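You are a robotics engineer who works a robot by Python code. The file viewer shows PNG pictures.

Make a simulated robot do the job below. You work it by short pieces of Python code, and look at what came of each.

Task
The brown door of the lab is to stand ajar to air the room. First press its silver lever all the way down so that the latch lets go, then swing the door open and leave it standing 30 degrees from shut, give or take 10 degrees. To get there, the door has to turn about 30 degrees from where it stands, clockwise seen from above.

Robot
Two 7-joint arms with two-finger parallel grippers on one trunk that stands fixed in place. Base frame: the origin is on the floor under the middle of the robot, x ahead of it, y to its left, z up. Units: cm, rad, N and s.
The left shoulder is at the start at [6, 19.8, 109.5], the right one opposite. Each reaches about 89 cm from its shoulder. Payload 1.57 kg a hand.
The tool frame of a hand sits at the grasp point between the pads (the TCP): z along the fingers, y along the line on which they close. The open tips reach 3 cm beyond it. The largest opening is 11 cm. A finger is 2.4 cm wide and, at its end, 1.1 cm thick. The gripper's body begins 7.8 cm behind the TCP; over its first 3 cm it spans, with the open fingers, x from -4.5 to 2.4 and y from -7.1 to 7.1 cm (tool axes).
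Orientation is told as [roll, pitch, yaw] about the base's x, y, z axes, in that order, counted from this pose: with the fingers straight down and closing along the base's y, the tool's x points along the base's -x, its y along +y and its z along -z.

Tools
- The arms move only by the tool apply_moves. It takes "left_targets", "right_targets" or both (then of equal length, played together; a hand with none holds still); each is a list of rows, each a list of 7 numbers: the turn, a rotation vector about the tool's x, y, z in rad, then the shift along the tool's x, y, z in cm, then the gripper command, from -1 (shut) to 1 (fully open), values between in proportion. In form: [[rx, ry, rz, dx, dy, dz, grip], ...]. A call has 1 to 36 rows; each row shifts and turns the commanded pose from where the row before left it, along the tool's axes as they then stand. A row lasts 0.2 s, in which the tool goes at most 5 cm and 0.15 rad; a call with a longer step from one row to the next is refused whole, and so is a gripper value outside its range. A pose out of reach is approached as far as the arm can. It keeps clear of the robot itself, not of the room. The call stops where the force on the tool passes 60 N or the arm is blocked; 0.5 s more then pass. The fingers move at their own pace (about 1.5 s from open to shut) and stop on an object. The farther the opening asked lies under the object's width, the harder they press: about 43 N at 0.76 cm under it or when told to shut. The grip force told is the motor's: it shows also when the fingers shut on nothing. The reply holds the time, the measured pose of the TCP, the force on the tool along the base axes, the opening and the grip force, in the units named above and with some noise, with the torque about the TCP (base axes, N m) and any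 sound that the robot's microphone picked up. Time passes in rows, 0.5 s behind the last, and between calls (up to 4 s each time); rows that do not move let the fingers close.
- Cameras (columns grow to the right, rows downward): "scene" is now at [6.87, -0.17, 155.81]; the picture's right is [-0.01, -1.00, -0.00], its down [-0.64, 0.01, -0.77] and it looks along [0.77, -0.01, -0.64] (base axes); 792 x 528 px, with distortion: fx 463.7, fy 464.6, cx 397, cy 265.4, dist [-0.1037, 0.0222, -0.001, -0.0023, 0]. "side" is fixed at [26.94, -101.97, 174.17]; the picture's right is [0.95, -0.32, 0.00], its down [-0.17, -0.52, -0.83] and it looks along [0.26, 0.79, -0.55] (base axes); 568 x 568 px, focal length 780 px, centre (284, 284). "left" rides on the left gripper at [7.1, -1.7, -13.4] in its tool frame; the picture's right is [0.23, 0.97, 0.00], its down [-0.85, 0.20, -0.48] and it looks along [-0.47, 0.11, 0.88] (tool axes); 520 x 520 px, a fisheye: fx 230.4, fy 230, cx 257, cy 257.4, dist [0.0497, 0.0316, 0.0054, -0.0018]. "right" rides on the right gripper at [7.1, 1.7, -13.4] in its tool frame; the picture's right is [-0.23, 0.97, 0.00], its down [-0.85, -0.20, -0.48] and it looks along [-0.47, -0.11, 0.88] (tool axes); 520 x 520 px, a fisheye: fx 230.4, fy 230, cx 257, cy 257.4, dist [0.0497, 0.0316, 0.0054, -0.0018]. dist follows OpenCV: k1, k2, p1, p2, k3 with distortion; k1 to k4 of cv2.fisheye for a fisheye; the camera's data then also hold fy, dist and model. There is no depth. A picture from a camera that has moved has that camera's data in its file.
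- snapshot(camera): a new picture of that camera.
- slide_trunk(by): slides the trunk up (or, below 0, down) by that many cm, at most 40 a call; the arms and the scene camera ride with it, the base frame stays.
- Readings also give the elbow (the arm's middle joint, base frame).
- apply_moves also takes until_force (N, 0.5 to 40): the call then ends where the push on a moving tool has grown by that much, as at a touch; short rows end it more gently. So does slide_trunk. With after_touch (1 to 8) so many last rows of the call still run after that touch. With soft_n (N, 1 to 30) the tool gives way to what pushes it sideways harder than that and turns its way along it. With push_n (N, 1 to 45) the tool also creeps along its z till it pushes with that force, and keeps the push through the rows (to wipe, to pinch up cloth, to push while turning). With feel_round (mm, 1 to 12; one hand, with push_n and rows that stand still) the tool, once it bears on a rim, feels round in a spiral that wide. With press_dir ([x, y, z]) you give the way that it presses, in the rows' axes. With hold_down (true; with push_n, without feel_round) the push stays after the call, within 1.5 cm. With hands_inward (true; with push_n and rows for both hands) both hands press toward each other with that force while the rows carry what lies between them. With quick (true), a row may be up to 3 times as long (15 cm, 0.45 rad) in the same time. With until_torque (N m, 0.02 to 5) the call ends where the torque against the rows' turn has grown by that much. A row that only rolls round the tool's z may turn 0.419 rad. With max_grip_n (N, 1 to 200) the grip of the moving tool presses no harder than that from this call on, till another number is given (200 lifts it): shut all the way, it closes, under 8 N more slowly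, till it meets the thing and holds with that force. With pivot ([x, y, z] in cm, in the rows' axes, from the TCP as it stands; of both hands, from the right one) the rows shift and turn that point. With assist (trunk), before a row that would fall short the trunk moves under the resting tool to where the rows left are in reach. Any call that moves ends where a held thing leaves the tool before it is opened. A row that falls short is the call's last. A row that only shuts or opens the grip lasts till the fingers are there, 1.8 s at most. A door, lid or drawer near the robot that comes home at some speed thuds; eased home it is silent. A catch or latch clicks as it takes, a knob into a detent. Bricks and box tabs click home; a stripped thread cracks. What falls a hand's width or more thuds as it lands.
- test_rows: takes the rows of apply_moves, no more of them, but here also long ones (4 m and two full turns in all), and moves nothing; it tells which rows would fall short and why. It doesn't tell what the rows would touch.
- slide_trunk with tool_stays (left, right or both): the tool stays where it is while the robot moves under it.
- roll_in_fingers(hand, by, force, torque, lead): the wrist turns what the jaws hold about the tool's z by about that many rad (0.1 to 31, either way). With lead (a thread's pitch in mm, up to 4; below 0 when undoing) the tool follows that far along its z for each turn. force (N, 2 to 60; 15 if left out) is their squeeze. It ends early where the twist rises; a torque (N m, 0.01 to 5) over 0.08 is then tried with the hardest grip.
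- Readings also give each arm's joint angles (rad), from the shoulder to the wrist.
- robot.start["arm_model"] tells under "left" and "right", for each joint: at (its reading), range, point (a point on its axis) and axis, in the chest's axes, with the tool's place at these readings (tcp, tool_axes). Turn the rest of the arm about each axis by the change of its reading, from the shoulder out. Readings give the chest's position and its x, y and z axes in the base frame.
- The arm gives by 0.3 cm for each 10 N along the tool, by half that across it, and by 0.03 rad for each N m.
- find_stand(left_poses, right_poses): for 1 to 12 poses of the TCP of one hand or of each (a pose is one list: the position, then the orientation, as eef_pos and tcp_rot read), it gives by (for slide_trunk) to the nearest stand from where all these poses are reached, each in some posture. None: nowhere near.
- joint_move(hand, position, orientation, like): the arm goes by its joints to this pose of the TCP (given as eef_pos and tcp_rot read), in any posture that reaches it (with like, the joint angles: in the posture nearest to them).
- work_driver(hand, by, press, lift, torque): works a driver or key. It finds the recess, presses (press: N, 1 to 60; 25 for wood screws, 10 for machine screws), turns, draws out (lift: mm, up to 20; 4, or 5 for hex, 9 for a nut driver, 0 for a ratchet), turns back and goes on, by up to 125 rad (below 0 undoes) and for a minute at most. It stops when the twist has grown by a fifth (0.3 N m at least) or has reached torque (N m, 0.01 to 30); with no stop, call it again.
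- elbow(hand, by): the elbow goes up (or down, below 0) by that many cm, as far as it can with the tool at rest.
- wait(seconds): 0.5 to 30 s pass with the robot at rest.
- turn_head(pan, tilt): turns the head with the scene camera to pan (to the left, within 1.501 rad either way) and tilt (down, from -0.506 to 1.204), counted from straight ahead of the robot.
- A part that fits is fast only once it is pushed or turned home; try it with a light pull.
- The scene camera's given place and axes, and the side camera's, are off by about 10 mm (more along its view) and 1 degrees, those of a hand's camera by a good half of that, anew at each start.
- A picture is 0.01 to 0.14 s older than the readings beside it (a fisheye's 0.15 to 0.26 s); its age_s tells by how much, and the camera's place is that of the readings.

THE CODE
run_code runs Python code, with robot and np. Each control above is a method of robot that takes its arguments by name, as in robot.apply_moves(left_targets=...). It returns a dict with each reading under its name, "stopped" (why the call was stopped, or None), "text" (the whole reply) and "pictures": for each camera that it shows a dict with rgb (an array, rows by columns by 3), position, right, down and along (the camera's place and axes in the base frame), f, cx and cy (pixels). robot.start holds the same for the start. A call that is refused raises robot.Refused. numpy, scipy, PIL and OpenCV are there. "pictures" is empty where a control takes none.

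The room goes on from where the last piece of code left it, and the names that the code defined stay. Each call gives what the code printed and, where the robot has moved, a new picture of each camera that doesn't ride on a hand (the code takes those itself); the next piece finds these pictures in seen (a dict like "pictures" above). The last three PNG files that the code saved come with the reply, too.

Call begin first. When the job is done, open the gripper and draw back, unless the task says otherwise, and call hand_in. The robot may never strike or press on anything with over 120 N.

Request:
begin()

```text
The code runs in /workdir/runs/start0.
time: 0.0
left_eef_pos: [45.45, 8.58, 113.22]
left_tcp_rot: [0.0, 0.0, -0.001]
left_contact_force: [-0.1, 0.5, -0.8]
left_ft_torque: [-0.01, -0.01, 0.01]
left_width: 11.02
left_grasp_force: 0.0
left_joint angles: [-1.112, 0.328, -0.784, 1.623, -0.101, 1.403, 0.365]
left_elbow: [13.6, 20.13, 139.49]
right_eef_pos: [38.32, -25.85, 113.09]
right_tcp_rot: [0.001, 0.001, 0.001]
right_contact_force: [0.4, 0.3, 0.5]
right_ft_torque: [0.02, -0.01, 0.01]
right_width: 11.02
right_grasp_force: 0.0
right_joint angles: [1.044, -0.312, 0.96, 1.911, -0.096, 1.377, -0.086]
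right_elbow: [4.54, -22.65, 140.32]
trunk travel left (down, up): [-54.3, 4.7]
chest position: [0.16, 0.07, 109.58]
chest axes: [[1.0, 0.0002, -0.0011], [-0.0002, 1.0, 0.0003], [0.0011, -0.0003, 1.0]]
head pan, tilt: [-0.012, 0.689]
at 0 s; pictures: scene, side
```

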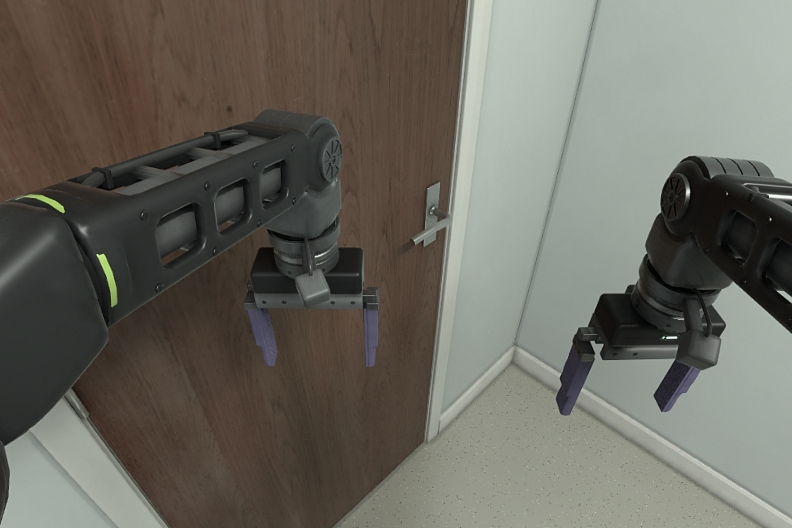

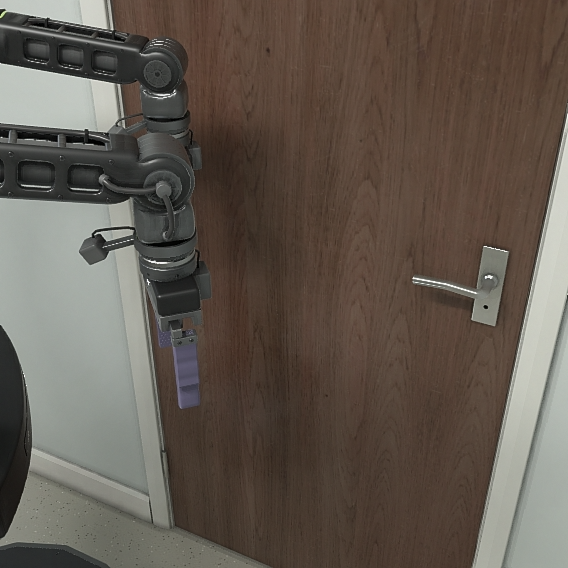

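```python
import cv2, numpy as np
from PIL import Image
S=robot.start
print(S.keys())
for k,p in S['pictures'].items():
    print(k,{a:(b if a!='rgb' else b.shape) for a,b in p.items()})
print(S['arm_model'])
def crop(p,box,sc,name):
    im=Image.fromarray(p['rgb']).crop(box); im=im.resize((im.width*sc,im.height*sc),Image.BICUBIC); im.save(name)
crop(S['pictures']['scene'],(380,160,480,270),8,'a.png')
crop(S['pictures']['side'],(390,220,540,350),6,'b.png')
```

```text
dict_keys(['stopped', 'text', 'time', 'left_eef_pos', 'left_tcp_rot', 'left_contact_force', 'left_ft_torque', 'left_width', 'left_grasp_force', 'left_joint angles', 'left_elbow', 'right_eef_pos', 'right_tcp_rot', 'right_contact_force', 'right_ft_torque', 'right_width', 'right_grasp_force', 'right_joint angles', 'right_elbow', 'trunk travel left (down, up)', 'chest position', 'chest axes', 'head pan, tilt', 'pictures', 'arm_model'])
scene {'position': array([  6.87,  -0.17, 155.81]), 'right': array([-1.230e-02, -9.999e-01, -3.000e-04]), 'down': array([-0.6365,  0.0081, -0.7712]), 'along': array([ 0.7712, -0.0093, -0.6365]), 'f': 463.7, 'cx': 397.0, 'cy': 265.4, 'fy': 464.6, 'dist': array([-0.1037,  0.0222, -0.001 , -0.0023,  0.    ]), 'model': 'radial', 'age_s': 0.05, 'rgb': (528, 792, 3)}
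right {'position': array([ 31.31, -24.16, 126.62]), 'right': array([2.272e-01, 9.739e-01, 3.000e-04]), 'down': array([ 0.8554, -0.1997,  0.4779]), 'along': array([ 0.4655, -0.1083, -0.8784]), 'f': 230.4, 'cx': 257.0, 'cy': 257.4, 'fy': 230.0, 'dist': array([ 0.0497,  0.0316,  0.0054, -0.0018]), 'model': 'fisheye', 'age_s': 0.206, 'rgb': (520, 520, 3)}
left {'position': array([ 38.38,   6.94, 126.45]), 'right': array([-2.288e-01,  9.734e-01, -3.000e-04]), 'down': array([0.8539, 0.2009, 0.4799]), 'along': array([ 0.4673,  0.1096, -0.8773]), 'f': 230.4, 'cx': 257.0, 'cy': 257.4, 'fy': 230.0, 'dist': array([ 0.0497,  0.0316,  0.0054, -0.0018]), 'model': 'fisheye', 'age_s': 0.237, 'rgb': (520, 520, 3)}
side {'position': array([  26.94, -101.97,  174.17]), 'right': array([ 0.949 , -0.3154,  0.    ]), 'down': array([-0.1736, -0.5224, -0.8348]), 'along': array([ 0.2633,  0.7922, -0.5505]), 'f': 780.3, 'cx': 284.0, 'cy': 284.0, 'age_s': 0.037, 'rgb': (568, 568, 3)}
{'left': {'at': [-1.11195, 0.32742, -0.78348, 1.62298, -0.10158, 1.40255, 0.36512], 'range': [[-2.25147, 2.25147], [-1.46608, 2.05949], [-2.56563, 2.56563], [0.03491, 2.56563], [-2.86234, 2.86234], [-1.41372, 1.41372], [-3.00197, 3.00197]], 'point': [[5.9, 14.38, -15.03], [5.88, 19.88, 0.02], [7.19, 20.38, 9.16], [13.59, 20.29, 30.06], [24.15, 16.64, 31.83], [45.14, 8.63, 28.06], [45.16, 8.62, 21.06]], 'axis': [[-0.001, 0.3432, 0.9393], [0.8967, 0.416, -0.151], [-0.1414, -0.0542, -0.9885], [0.3393, 0.9354, -0.0998], [-0.9214, 0.3519, 0.1652], [0.3568, 0.9342, 0.0003], [-0.0023, 0.0005, 1.0]], 'slides': [False, False, False, False, False, False, False], 'tcp': [45.2, 8.61, 3.76], 'tool_axes': [[-1.0, -0.0003, -0.0023], [-0.0003, 1.0, -0.0005], [0.0023, -0.0005, -1.0]]}, 'right': {'at': [1.04336, -0.31189, 0.96028, 1.91114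, -0.09582, 1.37741, -0.08535], 'range': [[-2.25147, 2.25147], [-1.46608, 2.05949], [-2.56563, 2.56563], [0.03491, 2.56563], [-2.86234, 2.86234], [-1.41372, 1.41372], [-3.00197, 3.00197]], 'point': [[5.9, -14.32, -15.02], [5.88, -19.81, 0.04], [4.45, -20.52, 9.14], [4.64, -22.6, 30.9], [15.78, -23.89, 32.37], [38.06, -25.79, 28.02], [38.06, -25.79, 21.02]], 'axis': [[0.001, 0.3426, -0.9395], [0.8639, 0.4729, 0.1734], [-0.1555, -0.077, 0.9848], [0.1027, 0.9903, 0.0937], [0.978, -0.0834, -0.1911], [0.0849, 0.9964, -0.0003], [0.001, -0.0004, -1.0]], 'slides': [False, False, False, False, False, False, False], 'tcp': [38.08, -25.8, 3.72], 'tool_axes': [[-1.0, -0.0003, -0.001], [-0.0003, 1.0, -0.0004], [0.001, -0.0004, -1.0]]}}
at 0 s; pictures: a.png, b.png
```

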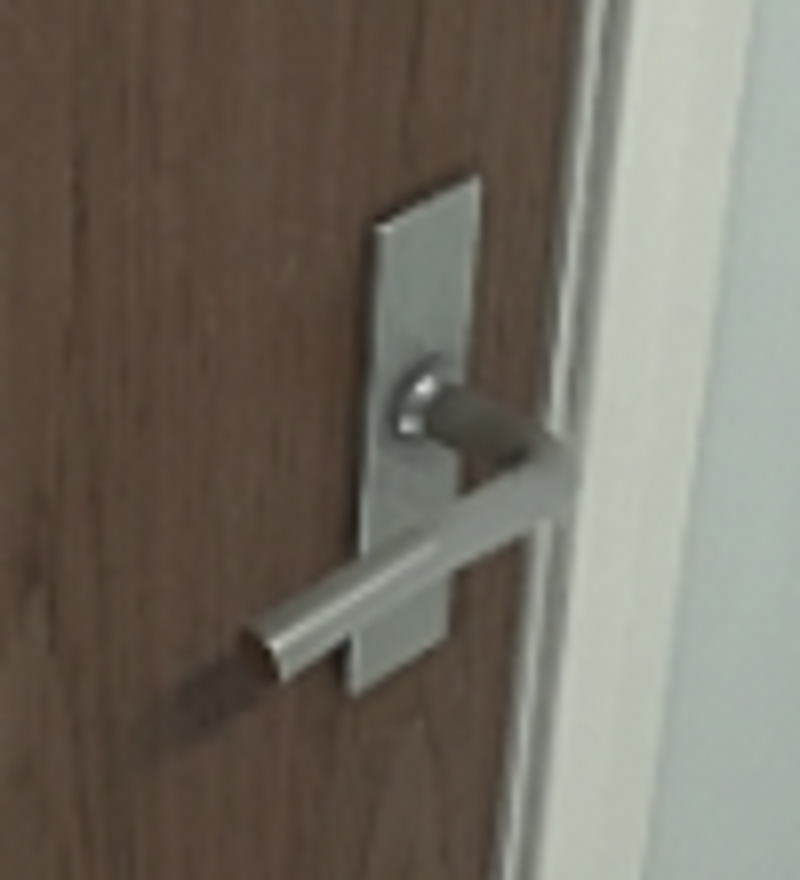

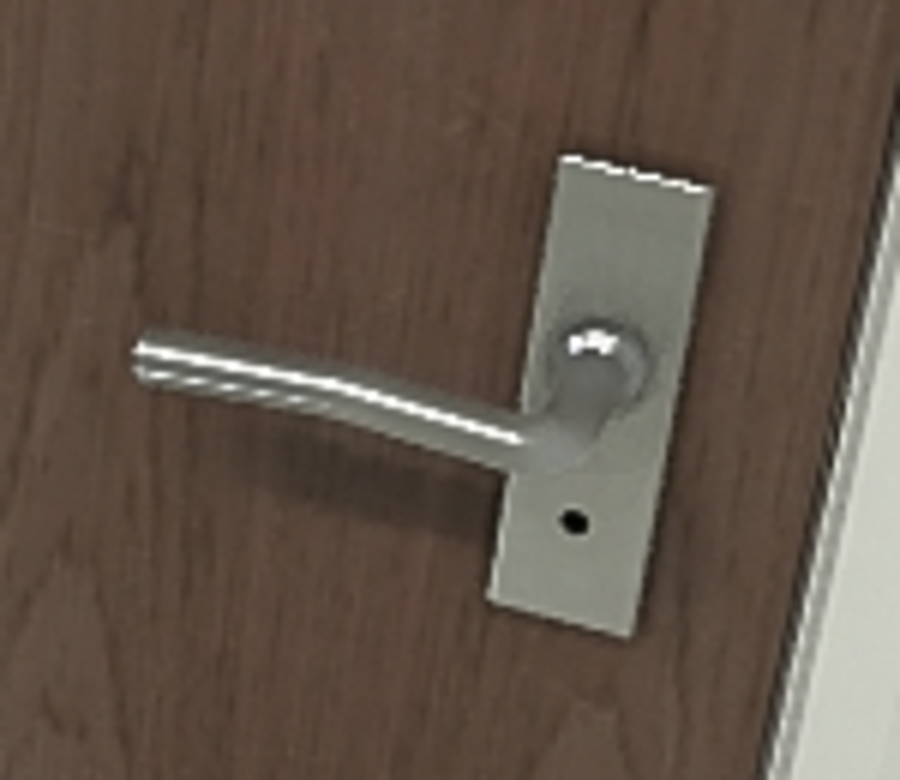

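```python
def ray(p,u,v):
    K=np.array([[p['f'],0,p['cx']],[0,p.get('fy',p['f']),p['cy']],[0,0,1.]])
    pt=np.array([[[u,v]]],float)
    m=p.get('model')
    if m=='fisheye': n=cv2.fisheye.undistortPoints(pt,K,np.array(p['dist'],float))[0,0]
    elif m=='radial': n=cv2.undistortPoints(pt,K,np.array(p['dist'],float))[0,0]
    else: n=np.array([(u-p['cx'])/p['f'],(v-p['cy'])/p['f']])
    d=n[0]*np.array(p['right'])+n[1]*np.array(p['down'])+np.array(p['along'])
    return np.array(p['position'],float),d/np.linalg.norm(d)
def tri(*rs):
    A=np.zeros((3,3));b=np.zeros(3)
    for o,d in rs:
        M=np.eye(3)-np.outer(d,d);A+=M;b+=M@o
    x=np.linalg.solve(A,b)
    return x,[round(float(np.linalg.norm(np.cross(x-o,d))),2) for o,d in rs]
def proj(p,X):
    X=np.atleast_2d(np.array(X,float))-p['position']
    c=np.stack([X@p['right'],X@p['down'],X@p['along']],1)
    K=np.array([[p['f'],0,p['cx']],[0,p.get('fy',p['f']),p['cy']],[0,0,1.]])
    m=p.get('model')
    if m=='fisheye': return cv2.fisheye.projectPoints(c[None],np.zeros(3),np.zeros(3),K,np.array(p['dist'],float))[0][0]
    return cv2.projectPoints(c,np.zeros(3),np.zeros(3),K,np.array(p['dist'],float) if m=='radial' else None)[0][:,0]
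def onz(r,z):
    o,d=r; return o+d*(z-o[2])/d[2]
sc=S['pictures']['scene'];sd=S['pictures']['side']
np.set_printoptions(precision=2,suppress=True)
A=lambda u,v:ray(sc,380+u/8-.5,160+v/8-.5)
B=lambda u,v:ray(sd,390+u/6-.5,220+v/6-.5)
for n,a,b in [('TL',(377,229),(560,158)),('TR',(480,176),(714,190)),('BL',(354,697),(488,598)),('BR',(446,638),(632,638)),('tip',(264,652),(137,360)),('elbow',(555,475),(555,445)),('root',(425,405),(597,365))]:
    print(n,*tri(A(*a),B(*b)))
print('floor scene',onz(ray(sc,424,443),0),onz(ray(sc,335,526),0))
print('floor side',onz(ray(sd,175,528),0),onz(ray(sd,268,566),0))
print('hinge',tri(ray(sc,78,404),ray(sd,165,466)))
print('corner',onz(ray(sc,512,363),0),onz(ray(sc,440,433),0),onz(ray(sc,750,527),0))
crop(sc,(20,360,200,528),5,'a.png')
crop(sd,(110,400,290,568),5,'b.png')
Image.fromarray(np.hstack([S['pictures']['left']['rgb'],S['pictures']['right']['rgb']])).save('c.png')
```

```text
TL [ 92.57  -7.17 107.48] [1.17, 1.17]
TR [ 95.55 -10.12 107.48] [1.26, 1.26]
BL [92.47 -7.04 92.35] [1.32, 1.32]
BR [95.56 -9.93 92.18] [1.34, 1.34]
tip [ 81.95  -3.95 101.32] [0.94, 0.94]
elbow [ 90.39 -12.01 101.37] [1.34, 1.34]
root [ 93.69  -8.77 101.38] [1.25, 1.25]
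floor scene [ 93.89 -11.1    0.  ] [64.72 18.94  0.  ]
floor side [43.35 42.45  0.  ] [63.95 22.67  0.  ]
hinge (array([44.73, 34.06, 71.7 ]), [27.29, 27.29])
corner [129.97 -50.56   0.  ] [ 97.84 -17.26   0.  ] [  57.89 -118.2     0.  ]
at 0 s; pictures: a.png, b.png, c.png
```

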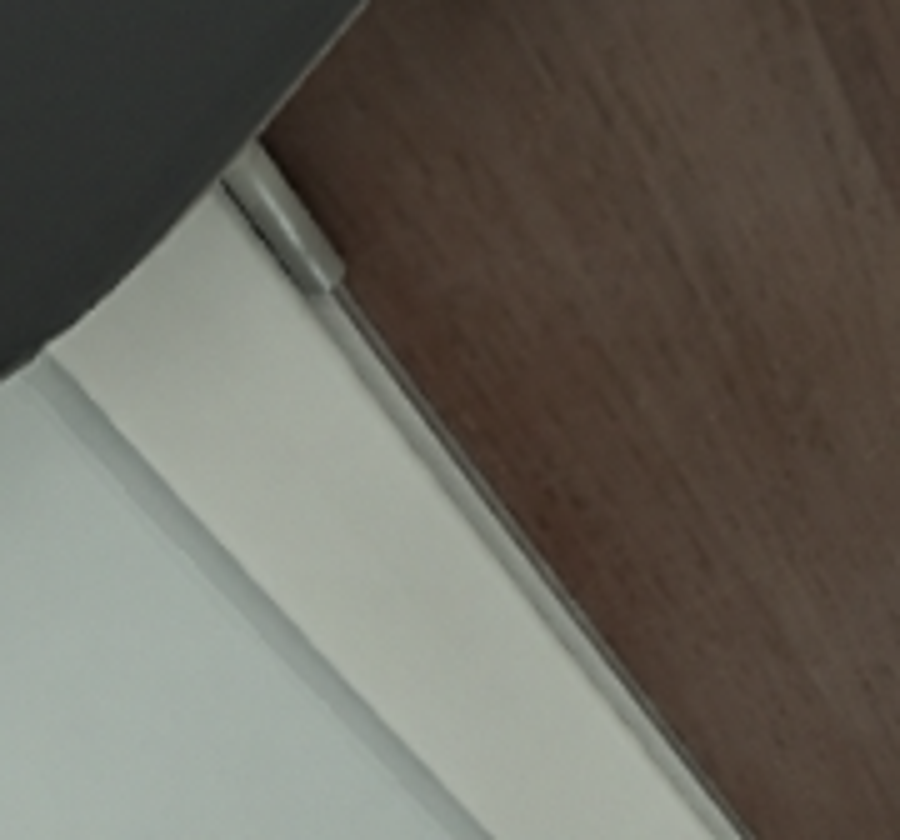

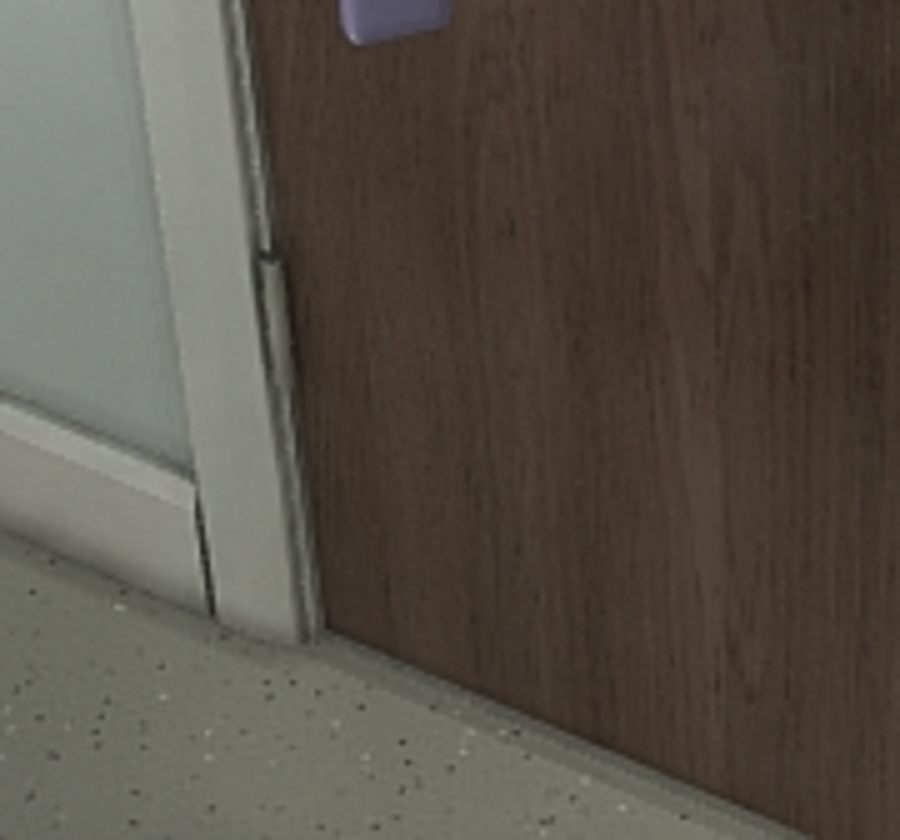

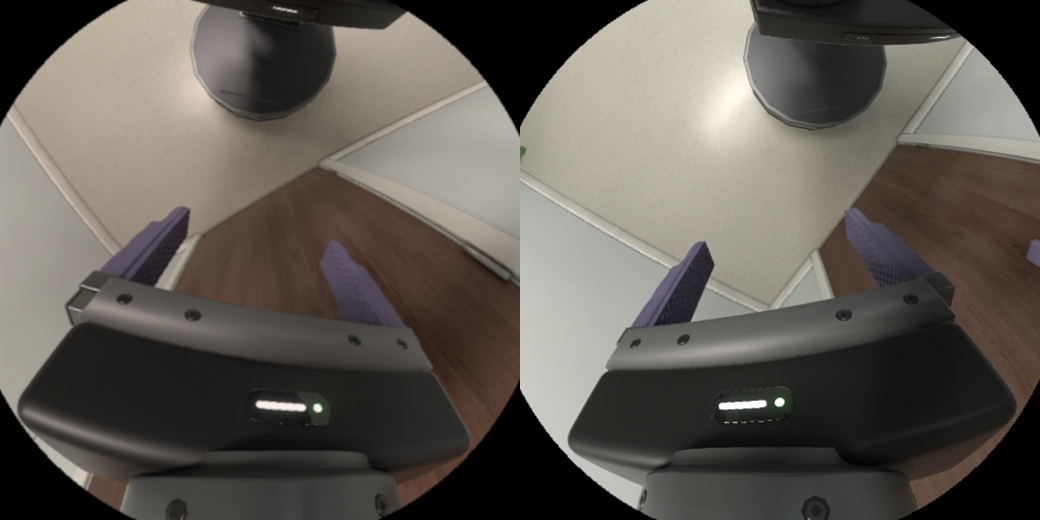

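```python
from scipy.spatial.transform import Rotation as Rot
R0=np.diag([-1.,1,-1])
def rpy2R(r): return Rot.from_euler('xyz',r).as_matrix()@R0
def R2rpy(R): return Rot.from_matrix(R@R0.T).as_euler('xyz')
last=S
def pose(h,r=None):
    r=r or last
    return np.array(r[h+'_eef_pos'],float),rpy2R(r[h+'_tcp_rot'])
def rows_path(p,R,wps,g,ds=3.0,da=0.12):
    rows=[]
    for (p1,R1) in wps:
        p1=np.array(p1,float)
        rv=Rot.from_matrix(R.T@R1).as_rotvec()
        n=max(1,int(np.ceil(max(np.linalg.norm(p1-p)/ds,np.linalg.norm(rv)/da)-1e-6)))
        dp=(p1-p)/n
        for i in range(n):
            rows.append([*(rv/n),*(R.T@dp),g])
            R=R@Rot.from_rotvec(rv/n).as_matrix()
        p=p1
    return [[float(x) for x in r] for r in rows]
def show(r,h='right'):
    print('stopped',r['stopped'])
    for k in r:
        if k.startswith(h) or k in('time','sound','chest position'): print(' ',k,r[k])
def Rh(yaw,roll=0,side=1):
    z=np.array([np.cos(yaw),np.sin(yaw),0]);y=np.array([0,0,side*1.]);x=np.cross(y,z)
    return np.stack([x,y,z],1)@Rot.from_rotvec([0,0,roll]).as_matrix()
p,R=pose('left')
rows=rows_path(p,R,[([29,20,111],R)],1)
print(robot.test_rows(left_targets=rows)['text'])
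d2r=np.pi/180
for side in(1,-1):
  for yw in (45,35):
    P=[[84.5,-6.5,101.4,*R2rpy(Rh(yw*d2r,0,side))],[86.5,-8.5,95.5,*R2rpy(Rh(yw*d2r,-0.7,side))],[53.5,-21,101.4,*R2rpy(Rh((yw-30)*d2r,0,side))],[47,-22,101.4,*R2rpy(Rh((yw-30)*d2r,0,side))]]
    print(side,yw,Rh(yw*d2r,0,side)[:,0],robot.find_stand(right_poses=[[float(x) for x in q] for q in P]))
```

```text
every row is in reach
1 45 [-0.71  0.71  0.  ] {'stopped': None, 'text': 'by: None', 'by': None, 'pictures': {}}
1 35 [-0.57  0.82  0.  ] {'stopped': None, 'text': 'by: None', 'by': None, 'pictures': {}}
-1 45 [ 0.71 -0.71  0.  ] {'stopped': None, 'text': 'by: None', 'by': None, 'pictures': {}}
-1 35 [ 0.57 -0.82  0.  ] {'stopped': None, 'text': 'by: None', 'by': None, 'pictures': {}}
at 0 s; pictures: scene, side
```

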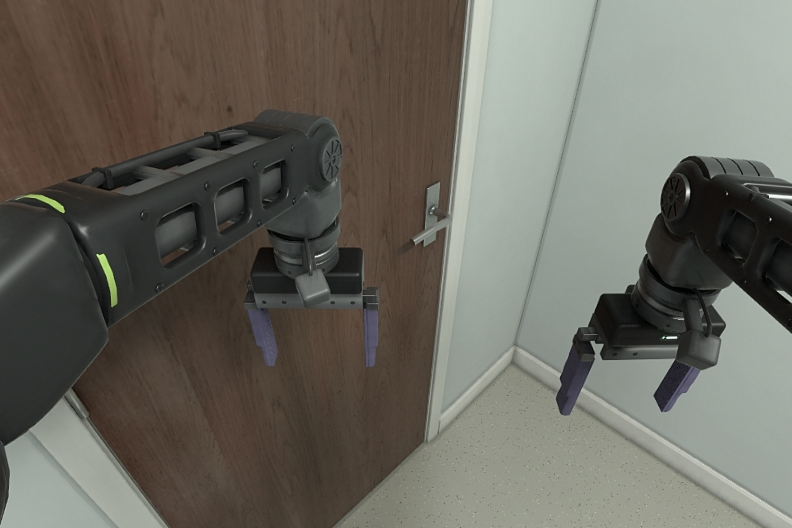

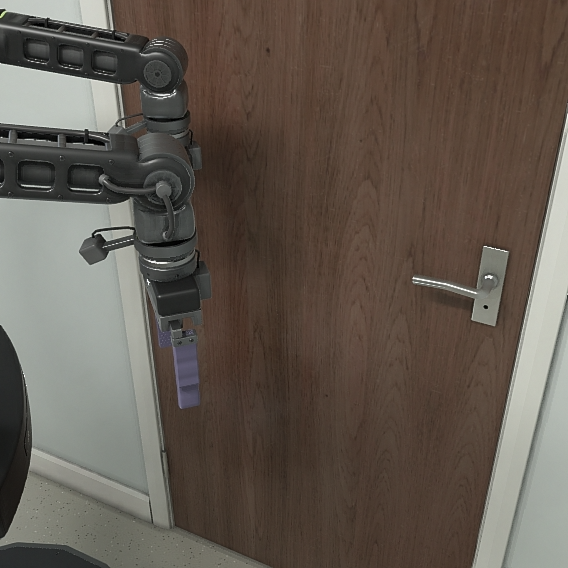

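```python
def fs(*P):
    return robot.find_stand(right_poses=[[float(x) for x in [*p,*R2rpy(R)]] for p,R in P])['by']
for side in(1,-1):
  for yw in (45,35,25):
    P=[([84.5,-6.5,101.4],Rh(yw*d2r,0,side)),([86.5,-8.5,95.5],Rh(yw*d2r,-0.7,side)),([53.5,-21,101.4],Rh((yw-30)*d2r,0,side)),([47,-22,101.4],Rh((yw-30)*d2r,0,side))]
    print(side,yw,[fs(q) for q in P],fs(*P[:2]),fs(*P[:3]))
```

```text
1 45 [-10.0, None, 0.0, -30.0] None None
1 35 [0.0, -10.0, -20.0, -30.0] -10.0 -20.0
1 25 [-10.0, -10.0, -20.0, -30.0] -10.0 -20.0
-1 45 [-10.0, None, 0.0, -30.0] None None
-1 35 [0.0, -10.0, -20.0, -30.0] -10.0 -20.0
-1 25 [-10.0, -10.0, -20.0, -30.0] -10.0 -20.0
at 0 s; pictures: scene, side
```

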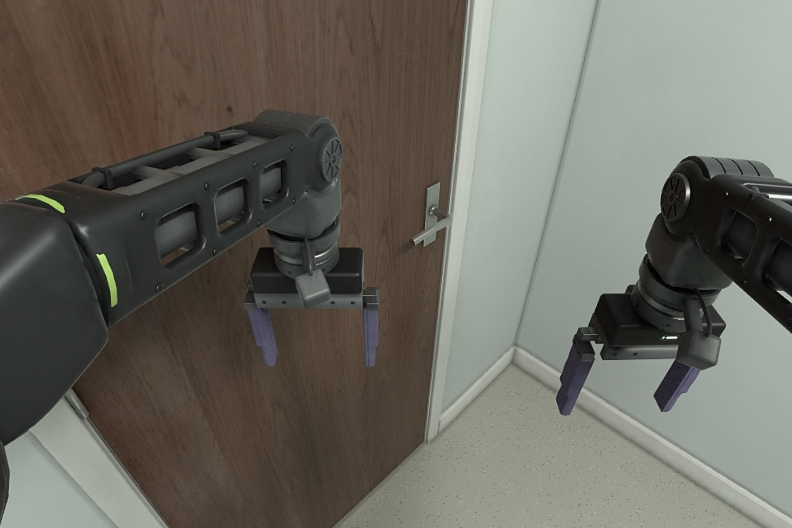

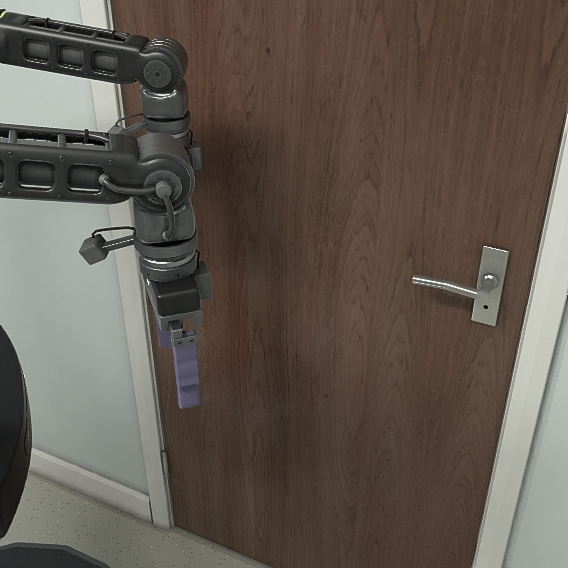

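```python
p,R=pose('left')
rows=rows_path(p,R,[([29,20,111],R)],1,ds=2.0)
last=robot.apply_moves(left_targets=rows)
print(last['text'])
AM=S['arm_model']
def fk(h,q,chest):
    m=AM[h];T=np.eye(4);pts=[]
    for i in range(7):
        a=np.array(m['axis'][i]);a/=np.linalg.norm(a);pt=np.array(m['point'][i])
        pts.append((T@np.r_[pt,1])[:3]+chest)
        Ri=Rot.from_rotvec(a*(q[i]-m['at'][i])).as_matrix()
        Ti=np.eye(4);Ti[:3,:3]=Ri;Ti[:3,3]=pt-Ri@pt
        T=T@Ti
    return (T@np.r_[m['tcp'],1])[:3]+chest,T[:3,:3]@np.array(m['tool_axes']).T,np.array(pts)
print(fk('left',last['left_joint angles'],np.array(last['chest position'])))
```

```text
time: 2.7
left_eef_pos: [28.9, 20.0, 110.87]
left_tcp_rot: [0.0, -0.002, -0.001]
left_contact_force: [-0.3, 0.0, 1.0]
left_ft_torque: [-0.01, -0.02, 0.0]
left_width: 11.02
left_grasp_force: 0.1
left_joint angles: [-0.15, -0.41, 0.162, 2.246, -0.272, 1.41, 0.354]
left_elbow: [-2.9, 30.6, 137.2]
right_eef_pos: [38.27, -25.78, 113.19]
right_tcp_rot: [0.001, 0.001, 0.001]
right_contact_force: [-0.2, 0.8, 0.4]
right_ft_torque: [-0.01, 0.01, -0.01]
right_width: 11.02
right_grasp_force: 0.1
right_joint angles: [1.044, -0.311, 0.96, 1.911, -0.096, 1.379, -0.086]
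right_elbow: [4.61, -22.72, 140.36]
left joints allow a turn about the tool's z of: [3.316, -3.316]
trunk travel left (down, up): [-54.3, 4.7]
chest position: [-0.0, 0.06, 109.59]
chest axes: [[1.0, -0.0001, -0.0004], [0.0001, 1.0, -0.0001], [0.0004, 0.0001, 1.0]]
head pan, tilt: [-0.012, 0.689]
(array([ 28.79,  20.04, 111.07]), array([[-1., -0.,  0.],
       [-0.,  1., -0.],
       [-0., -0., -1.]]), array([[  5.9 ,  14.44,  94.56],
       [  5.88,  19.94, 109.61],
       [  2.23,  23.37, 117.38],
       [ -3.15,  30.85, 137.2 ],
       [  7.63,  27.9 , 138.95],
       [ 28.73,  20.1 , 135.37],
       [ 28.75,  20.08, 128.37]]))
at 3 s; pictures: scene, side
```

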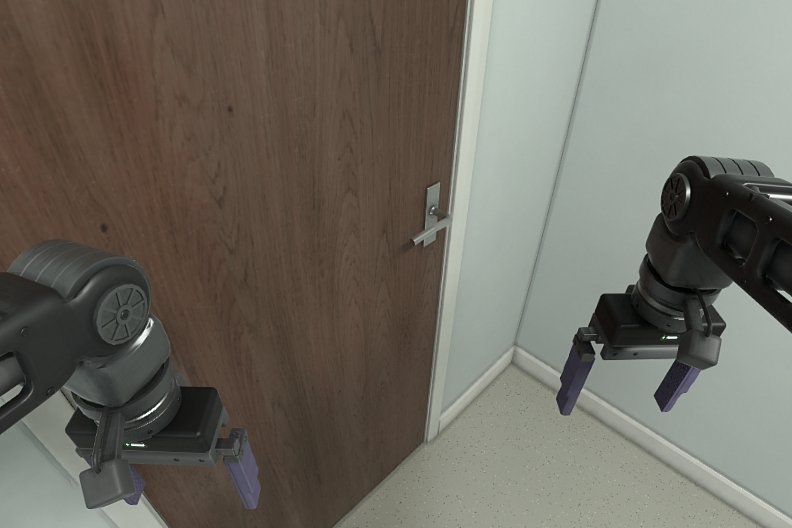

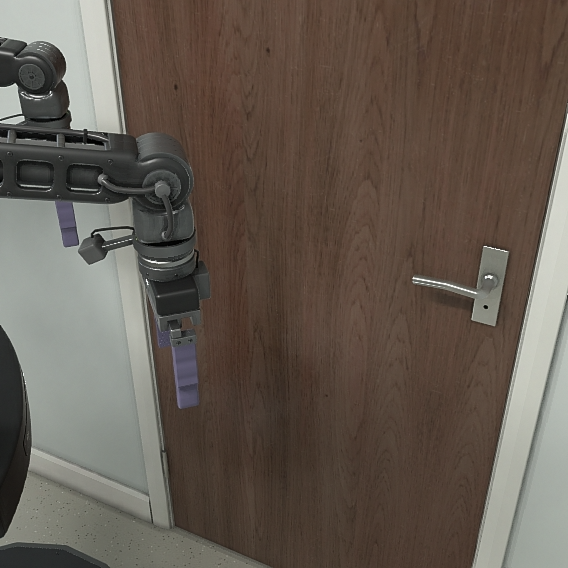

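```python
snap0={'left':robot.snapshot(camera='left')['pictures']['left'],'scene':seen['scene'],'side':seen['side']}
last=robot.slide_trunk(by=-13)
print(last['text'])
p,R=pose('right')
n=np.array([np.cos(45*d2r),np.sin(45*d2r),0]) # into door
E=np.array([90.4,-12.0,101.4]);H=np.array([42,42,0.])
def rotabout(p,R,c,ax,a):
    Q=Rot.from_rotvec(np.array(ax,float)*a).as_matrix(); return c+Q@(p-c),Q@R
for side in (1,-1):
  for yw in (35,30):
    Rg=Rh(yw*d2r,0,side);G=np.array([84.5,-6.5,101.4])
    wps=[(G-20*Rg[:,2],Rg),(G,Rg)]
    wps+= [rotabout(G,Rg,E,n,-a) for a in (0.3,0.6,0.85)]
    wps+= [rotabout(*wps[-1],H,[0,0,1],-6*d2r)]
    wps+= [rotabout(G,Rg,H,[0,0,1],-a*d2r) for a in (6,15,22,30)]
    wps+= [(wps[-1][0]-5*wps[-1][1][:,2],wps[-1][1])]
    rows=rows_path(p,R,wps,1,ds=10,da=0.4)
    print(side,yw,len(rows),robot.test_rows(right_targets=rows)['text'])
Image.fromarray(snap0['left']['rgb']).resize((1040,1040),Image.BICUBIC).save('a.png')
```

```text
time: 4.9
left_eef_pos: [29.02, 19.82, 97.97]
left_tcp_rot: [0.0, 0.0, -0.001]
left_contact_force: [-0.2, 1.2, -0.7]
left_ft_torque: [-0.05, -0.02, 0.0]
left_width: 11.02
left_grasp_force: 0.0
left_joint angles: [-0.138, -0.408, 0.173, 2.244, -0.269, 1.41, 0.353]
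left_elbow: [-2.88, 30.46, 124.05]
right_eef_pos: [38.24, -25.92, 100.17]
right_tcp_rot: [0.001, 0.001, 0.001]
right_contact_force: [-0.2, 0.6, -0.4]
right_ft_torque: [-0.01, 0.01, -0.01]
right_width: 11.02
right_grasp_force: 0.0
right_joint angles: [1.045, -0.312, 0.96, 1.911, -0.094, 1.377, -0.087]
right_elbow: [4.52, -22.7, 127.41]
trunk travel left (down, up): [-41.3, 17.7]
chest position: [0.09, -0.03, 96.58]
chest axes: [[1.0, 0.0, -0.0005], [0.0, 1.0, -0.0001], [0.0005, 0.0001, 1.0]]
head pan, tilt: [-0.012, 0.689]
1 35 19 right hand would fall short: row 18, 19 (row 18: joint 4 at its end (1 is at the shoulder); short by 0.4 cm and 0.0 rad; the last pose is in reach with the trunk moved by -15.0 cm; with assist the robot looks for a place from which the rows are in reach)
1 30 19 right hand would fall short: row 18, 19 (row 18: joint 4 at its end (1 is at the shoulder); short by 0.7 cm and 0.017 rad; the last pose is in reach with the trunk moved by -15.0 cm; with assist the robot looks for a place from which the rows are in reach)
-1 35 21 right hand would fall short: row 21 (row 21: joint 4 at its end (1 is at the shoulder); short by 5.1 cm and 0.0 rad; the last pose is in reach with the trunk moved by -15.0 cm; with assist the robot looks for a place from which the rows are in reach)
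-1 30 21 right hand would fall short: row 21 (row 21: joint 4 at its end (1 is at the shoulder); short by 5.4 cm and 0.0 rad; the last pose is in reach with the trunk moved by -15.0 cm; with assist the robot looks for a place from which the rows are in reach)
at 5 s; pictures: scene, side, a.png
```

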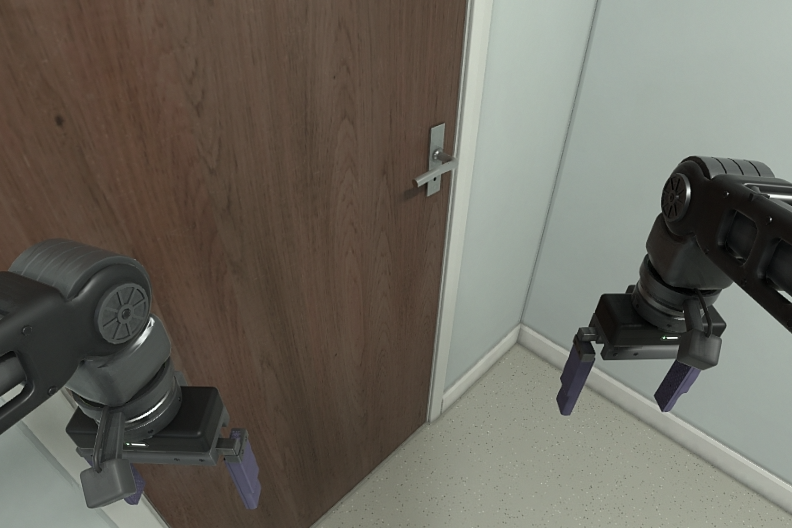

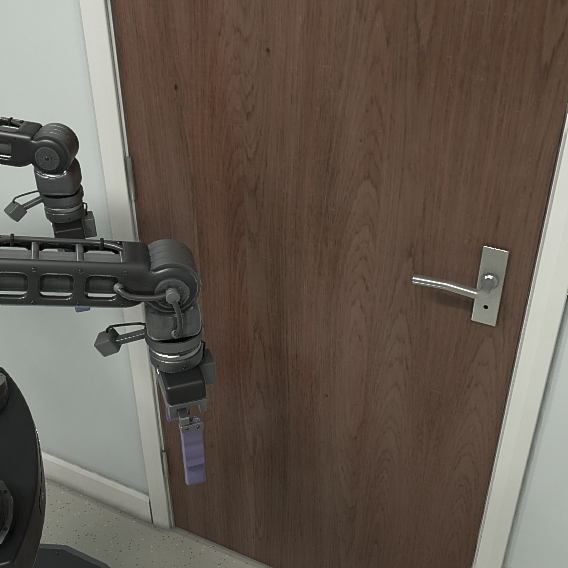

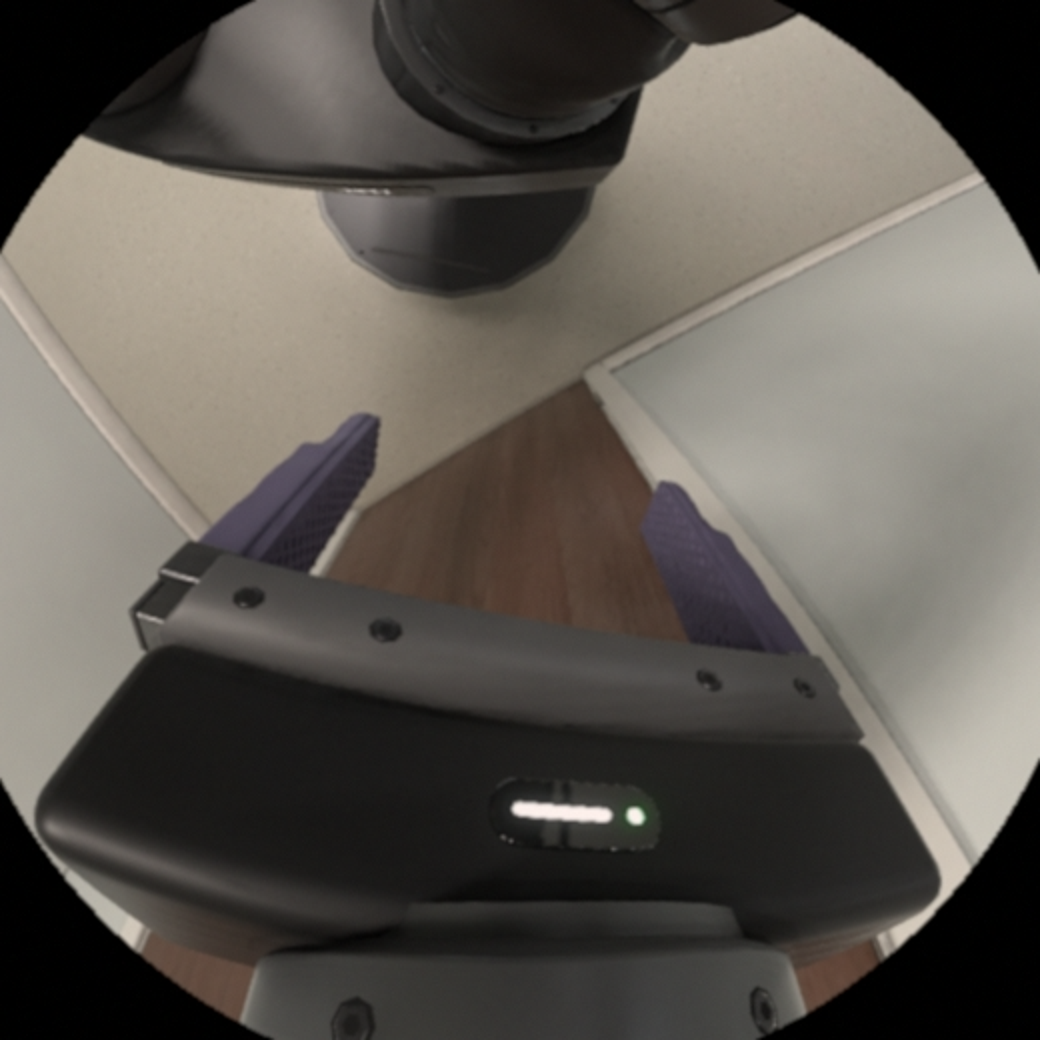

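```python
L0=snap0['left']
print('door bottom L cam',onz(ray(L0,582/2,378/2),1),onz(ray(L0,360/2,513/2),1))
snap1={'scene':seen['scene'],'side':seen['side']}
p,R=pose('right')
Rg=Rh(35*d2r,0,1);G=np.array([84.5,-6.5,101.4])
rows=rows_path(p,R,[(G-20*Rg[:,2],Rg)],1,ds=2,da=0.09)
print(len(rows),robot.test_rows(right_targets=rows)['text'])
last=robot.apply_moves(right_targets=rows)
show(last)
r1=robot.snapshot(camera='right')['pictures']['right']
Image.fromarray(r1['rgb']).resize((1040,1040),Image.BICUBIC).save('a.png')
```

```text
door bottom L cam [42.27 42.    1.  ] [ 97.71 -13.45   1.  ]
20 every row is in reach
stopped None
  time 9.9
  right_eef_pos [68.03, -17.89, 101.57]
  right_tcp_rot [1.569, 0.001, -0.959]
  right_contact_force [-1.6, 0.1, 0.1]
  right_ft_torque [0.04, 0.03, 0.0]
  right_width 11.02
  right_grasp_force 0.0
  right_joint angles [1.141, 0.761, 1.215, 1.869, 1.679, 0.318, -1.267]
  right_elbow [18.37, -44.74, 110.2]
  right joints allow a turn about the tool's z of [5.585, -1.745]
  chest position [0.14, -0.08, 96.6]
at 10 s; pictures: scene, side, a.png
```

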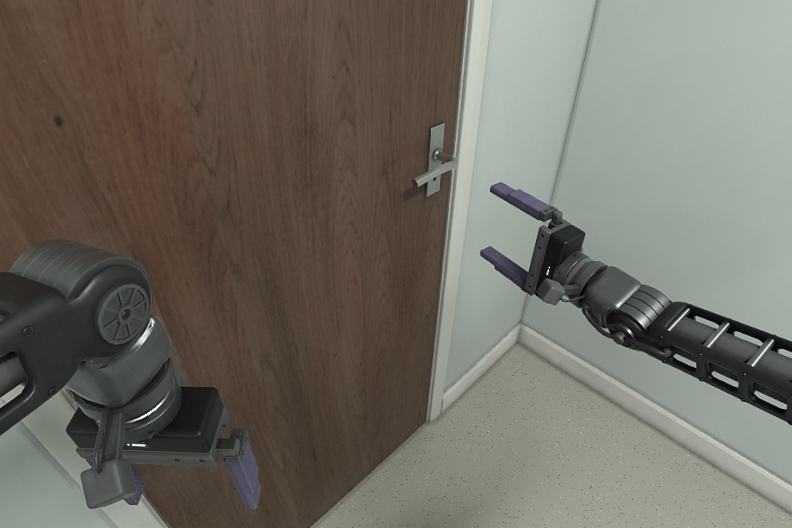

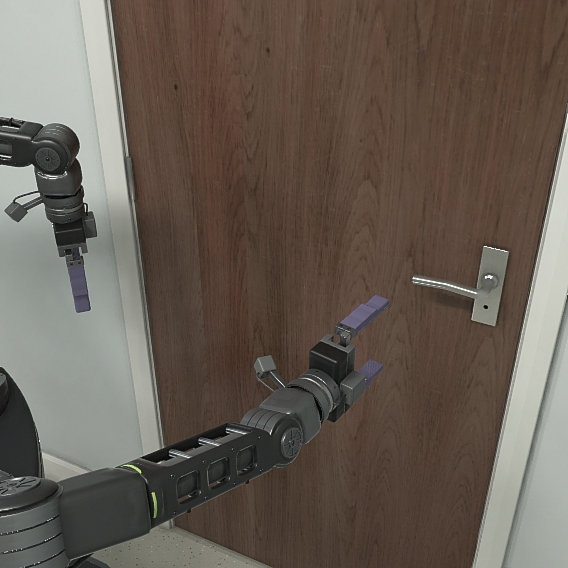

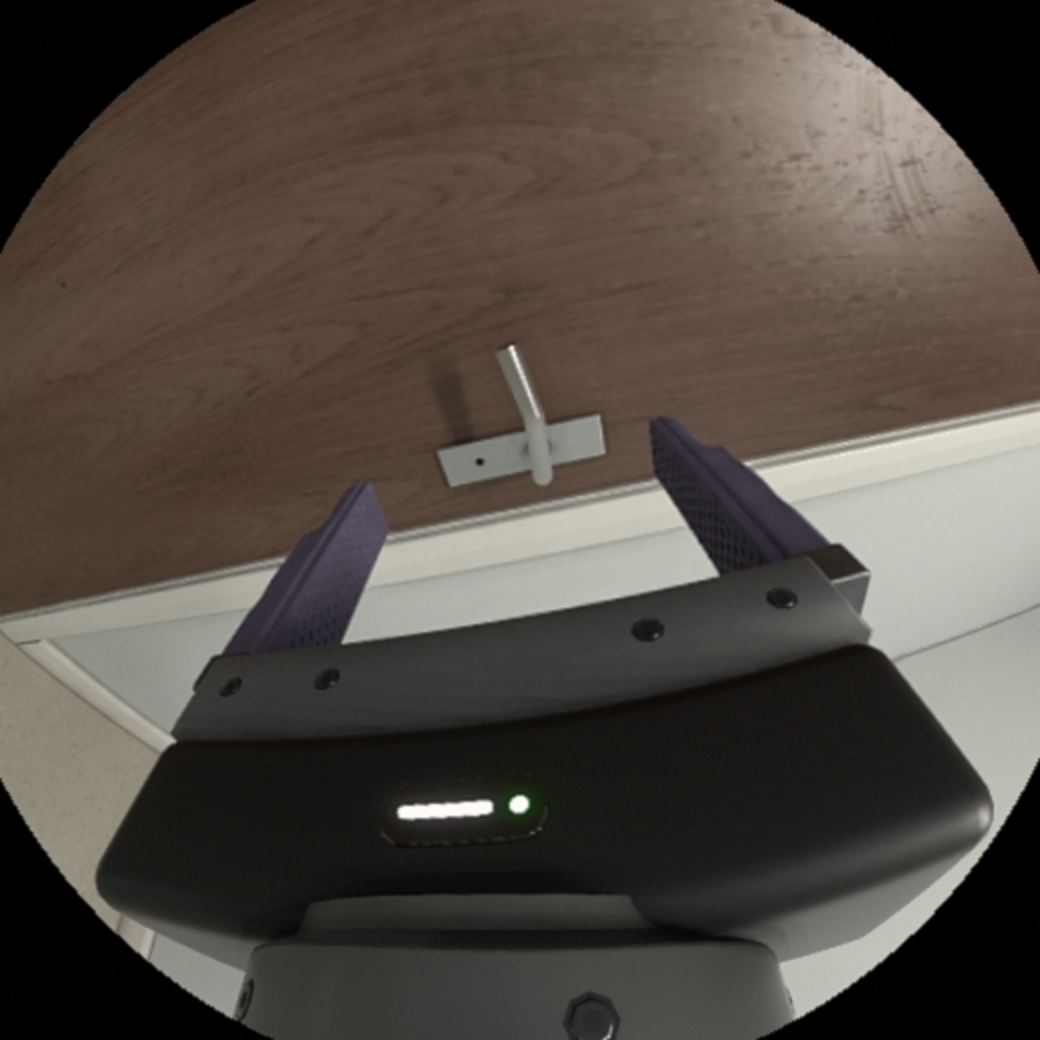

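```python
def go(wps,g=1,h='right',ds=2,da=0.09,**kw):
    global last
    p,R=pose(h)
    rows=rows_path(p,R,wps,g,ds=ds,da=da)
    last=robot.apply_moves(**{h+'_targets':rows},**kw)
    return last
def snap(c='right'):
    return robot.snapshot(camera=c)['pictures'][c]
go([(G-10*Rg[:,2]+[0,0,9],Rg)]);show(last);robot.wait(seconds=0.5);r2=snap()
go([(G-10*Rg[:,2]+[0,0,-9],Rg)]);show(last);robot.wait(seconds=0.5);r3=snap()
go([(G-9*Rg[:,2],Rg)]);show(last);last=robot.wait(seconds=0.5);r4=snap()
for r,nm in((r2,'a'),(r3,'b'),(r4,'c')):
    print(r['position'],proj(r,[[82,-4,101.3],[90.4,-12,101.4]]))
crop(r2,(120,130,320,330),5,'a.png');crop(r3,(220,100,420,300),5,'b.png');crop(r4,(170,110,370,310),5,'c.png')
```

```text
stopped None
  time 11.9
  right_eef_pos [76.3, -12.18, 110.5]
  right_tcp_rot [1.575, -0.003, -0.963]
  right_contact_force [0.3, 0.0, 0.0]
  right_ft_torque [0.01, 0.02, -0.01]
  right_width 11.02
  right_grasp_force 0.1
  right_joint angles [0.689, 0.73, 1.014, 1.475, 1.363, 0.208, -0.763]
  right_elbow [24.94, -37.89, 113.2]
  right joints allow a turn about the tool's z of [3.665, -4.538]
  chest position [0.13, -0.02, 96.55]
stopped None
  time 14.8
  right_eef_pos [76.2, -12.38, 92.11]
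  right_tcp_rot [1.574, 0.0, -0.957]
  right_contact_force [0.7, 0.2, 0.5]
  right_ft_torque [0.01, 0.0, -0.02]
  right_width 11.02
  right_grasp_force 0.1
  right_joint angles [0.829, 1.121, 1.035, 1.559, 1.717, 0.293, -1.529]
  right_elbow [27.75, -41.85, 101.3]
  right joints allow a turn about the tool's z of [5.934, -1.571]
  chest position [0.16, -0.03, 96.55]
stopped None
  time 16.7
  right_eef_pos [77.14, -11.67, 101.63]
  right_tcp_rot [1.565, 0.003, -0.957]
  right_contact_force [-0.7, 0.2, -1.0]
  right_ft_torque [-0.04, -0.02, 0.03]
  right_width 11.02
  right_grasp_force 0.0
  right_joint angles [0.775, 0.995, 1.131, 1.508, 1.576, 0.154, -1.248]
  right_elbow [27.55, -40.76, 105.52]
  right joints allow a turn about the tool's z of [5.585, -1.745]
  chest position [0.15, 0.02, 96.64]
[ 61.38 -13.99 112.21] [[162.77 203.98]
 [202.49 279.68]]
[ 61.27 -14.03  93.84] [[338.77 165.06]
 [341.33 253.6 ]]
[ 62.32 -13.41 103.32] [[245.98 184.34]
 [270.82 272.25]]
at 17 s; pictures: scene, side, a.png, b.png, c.png
```

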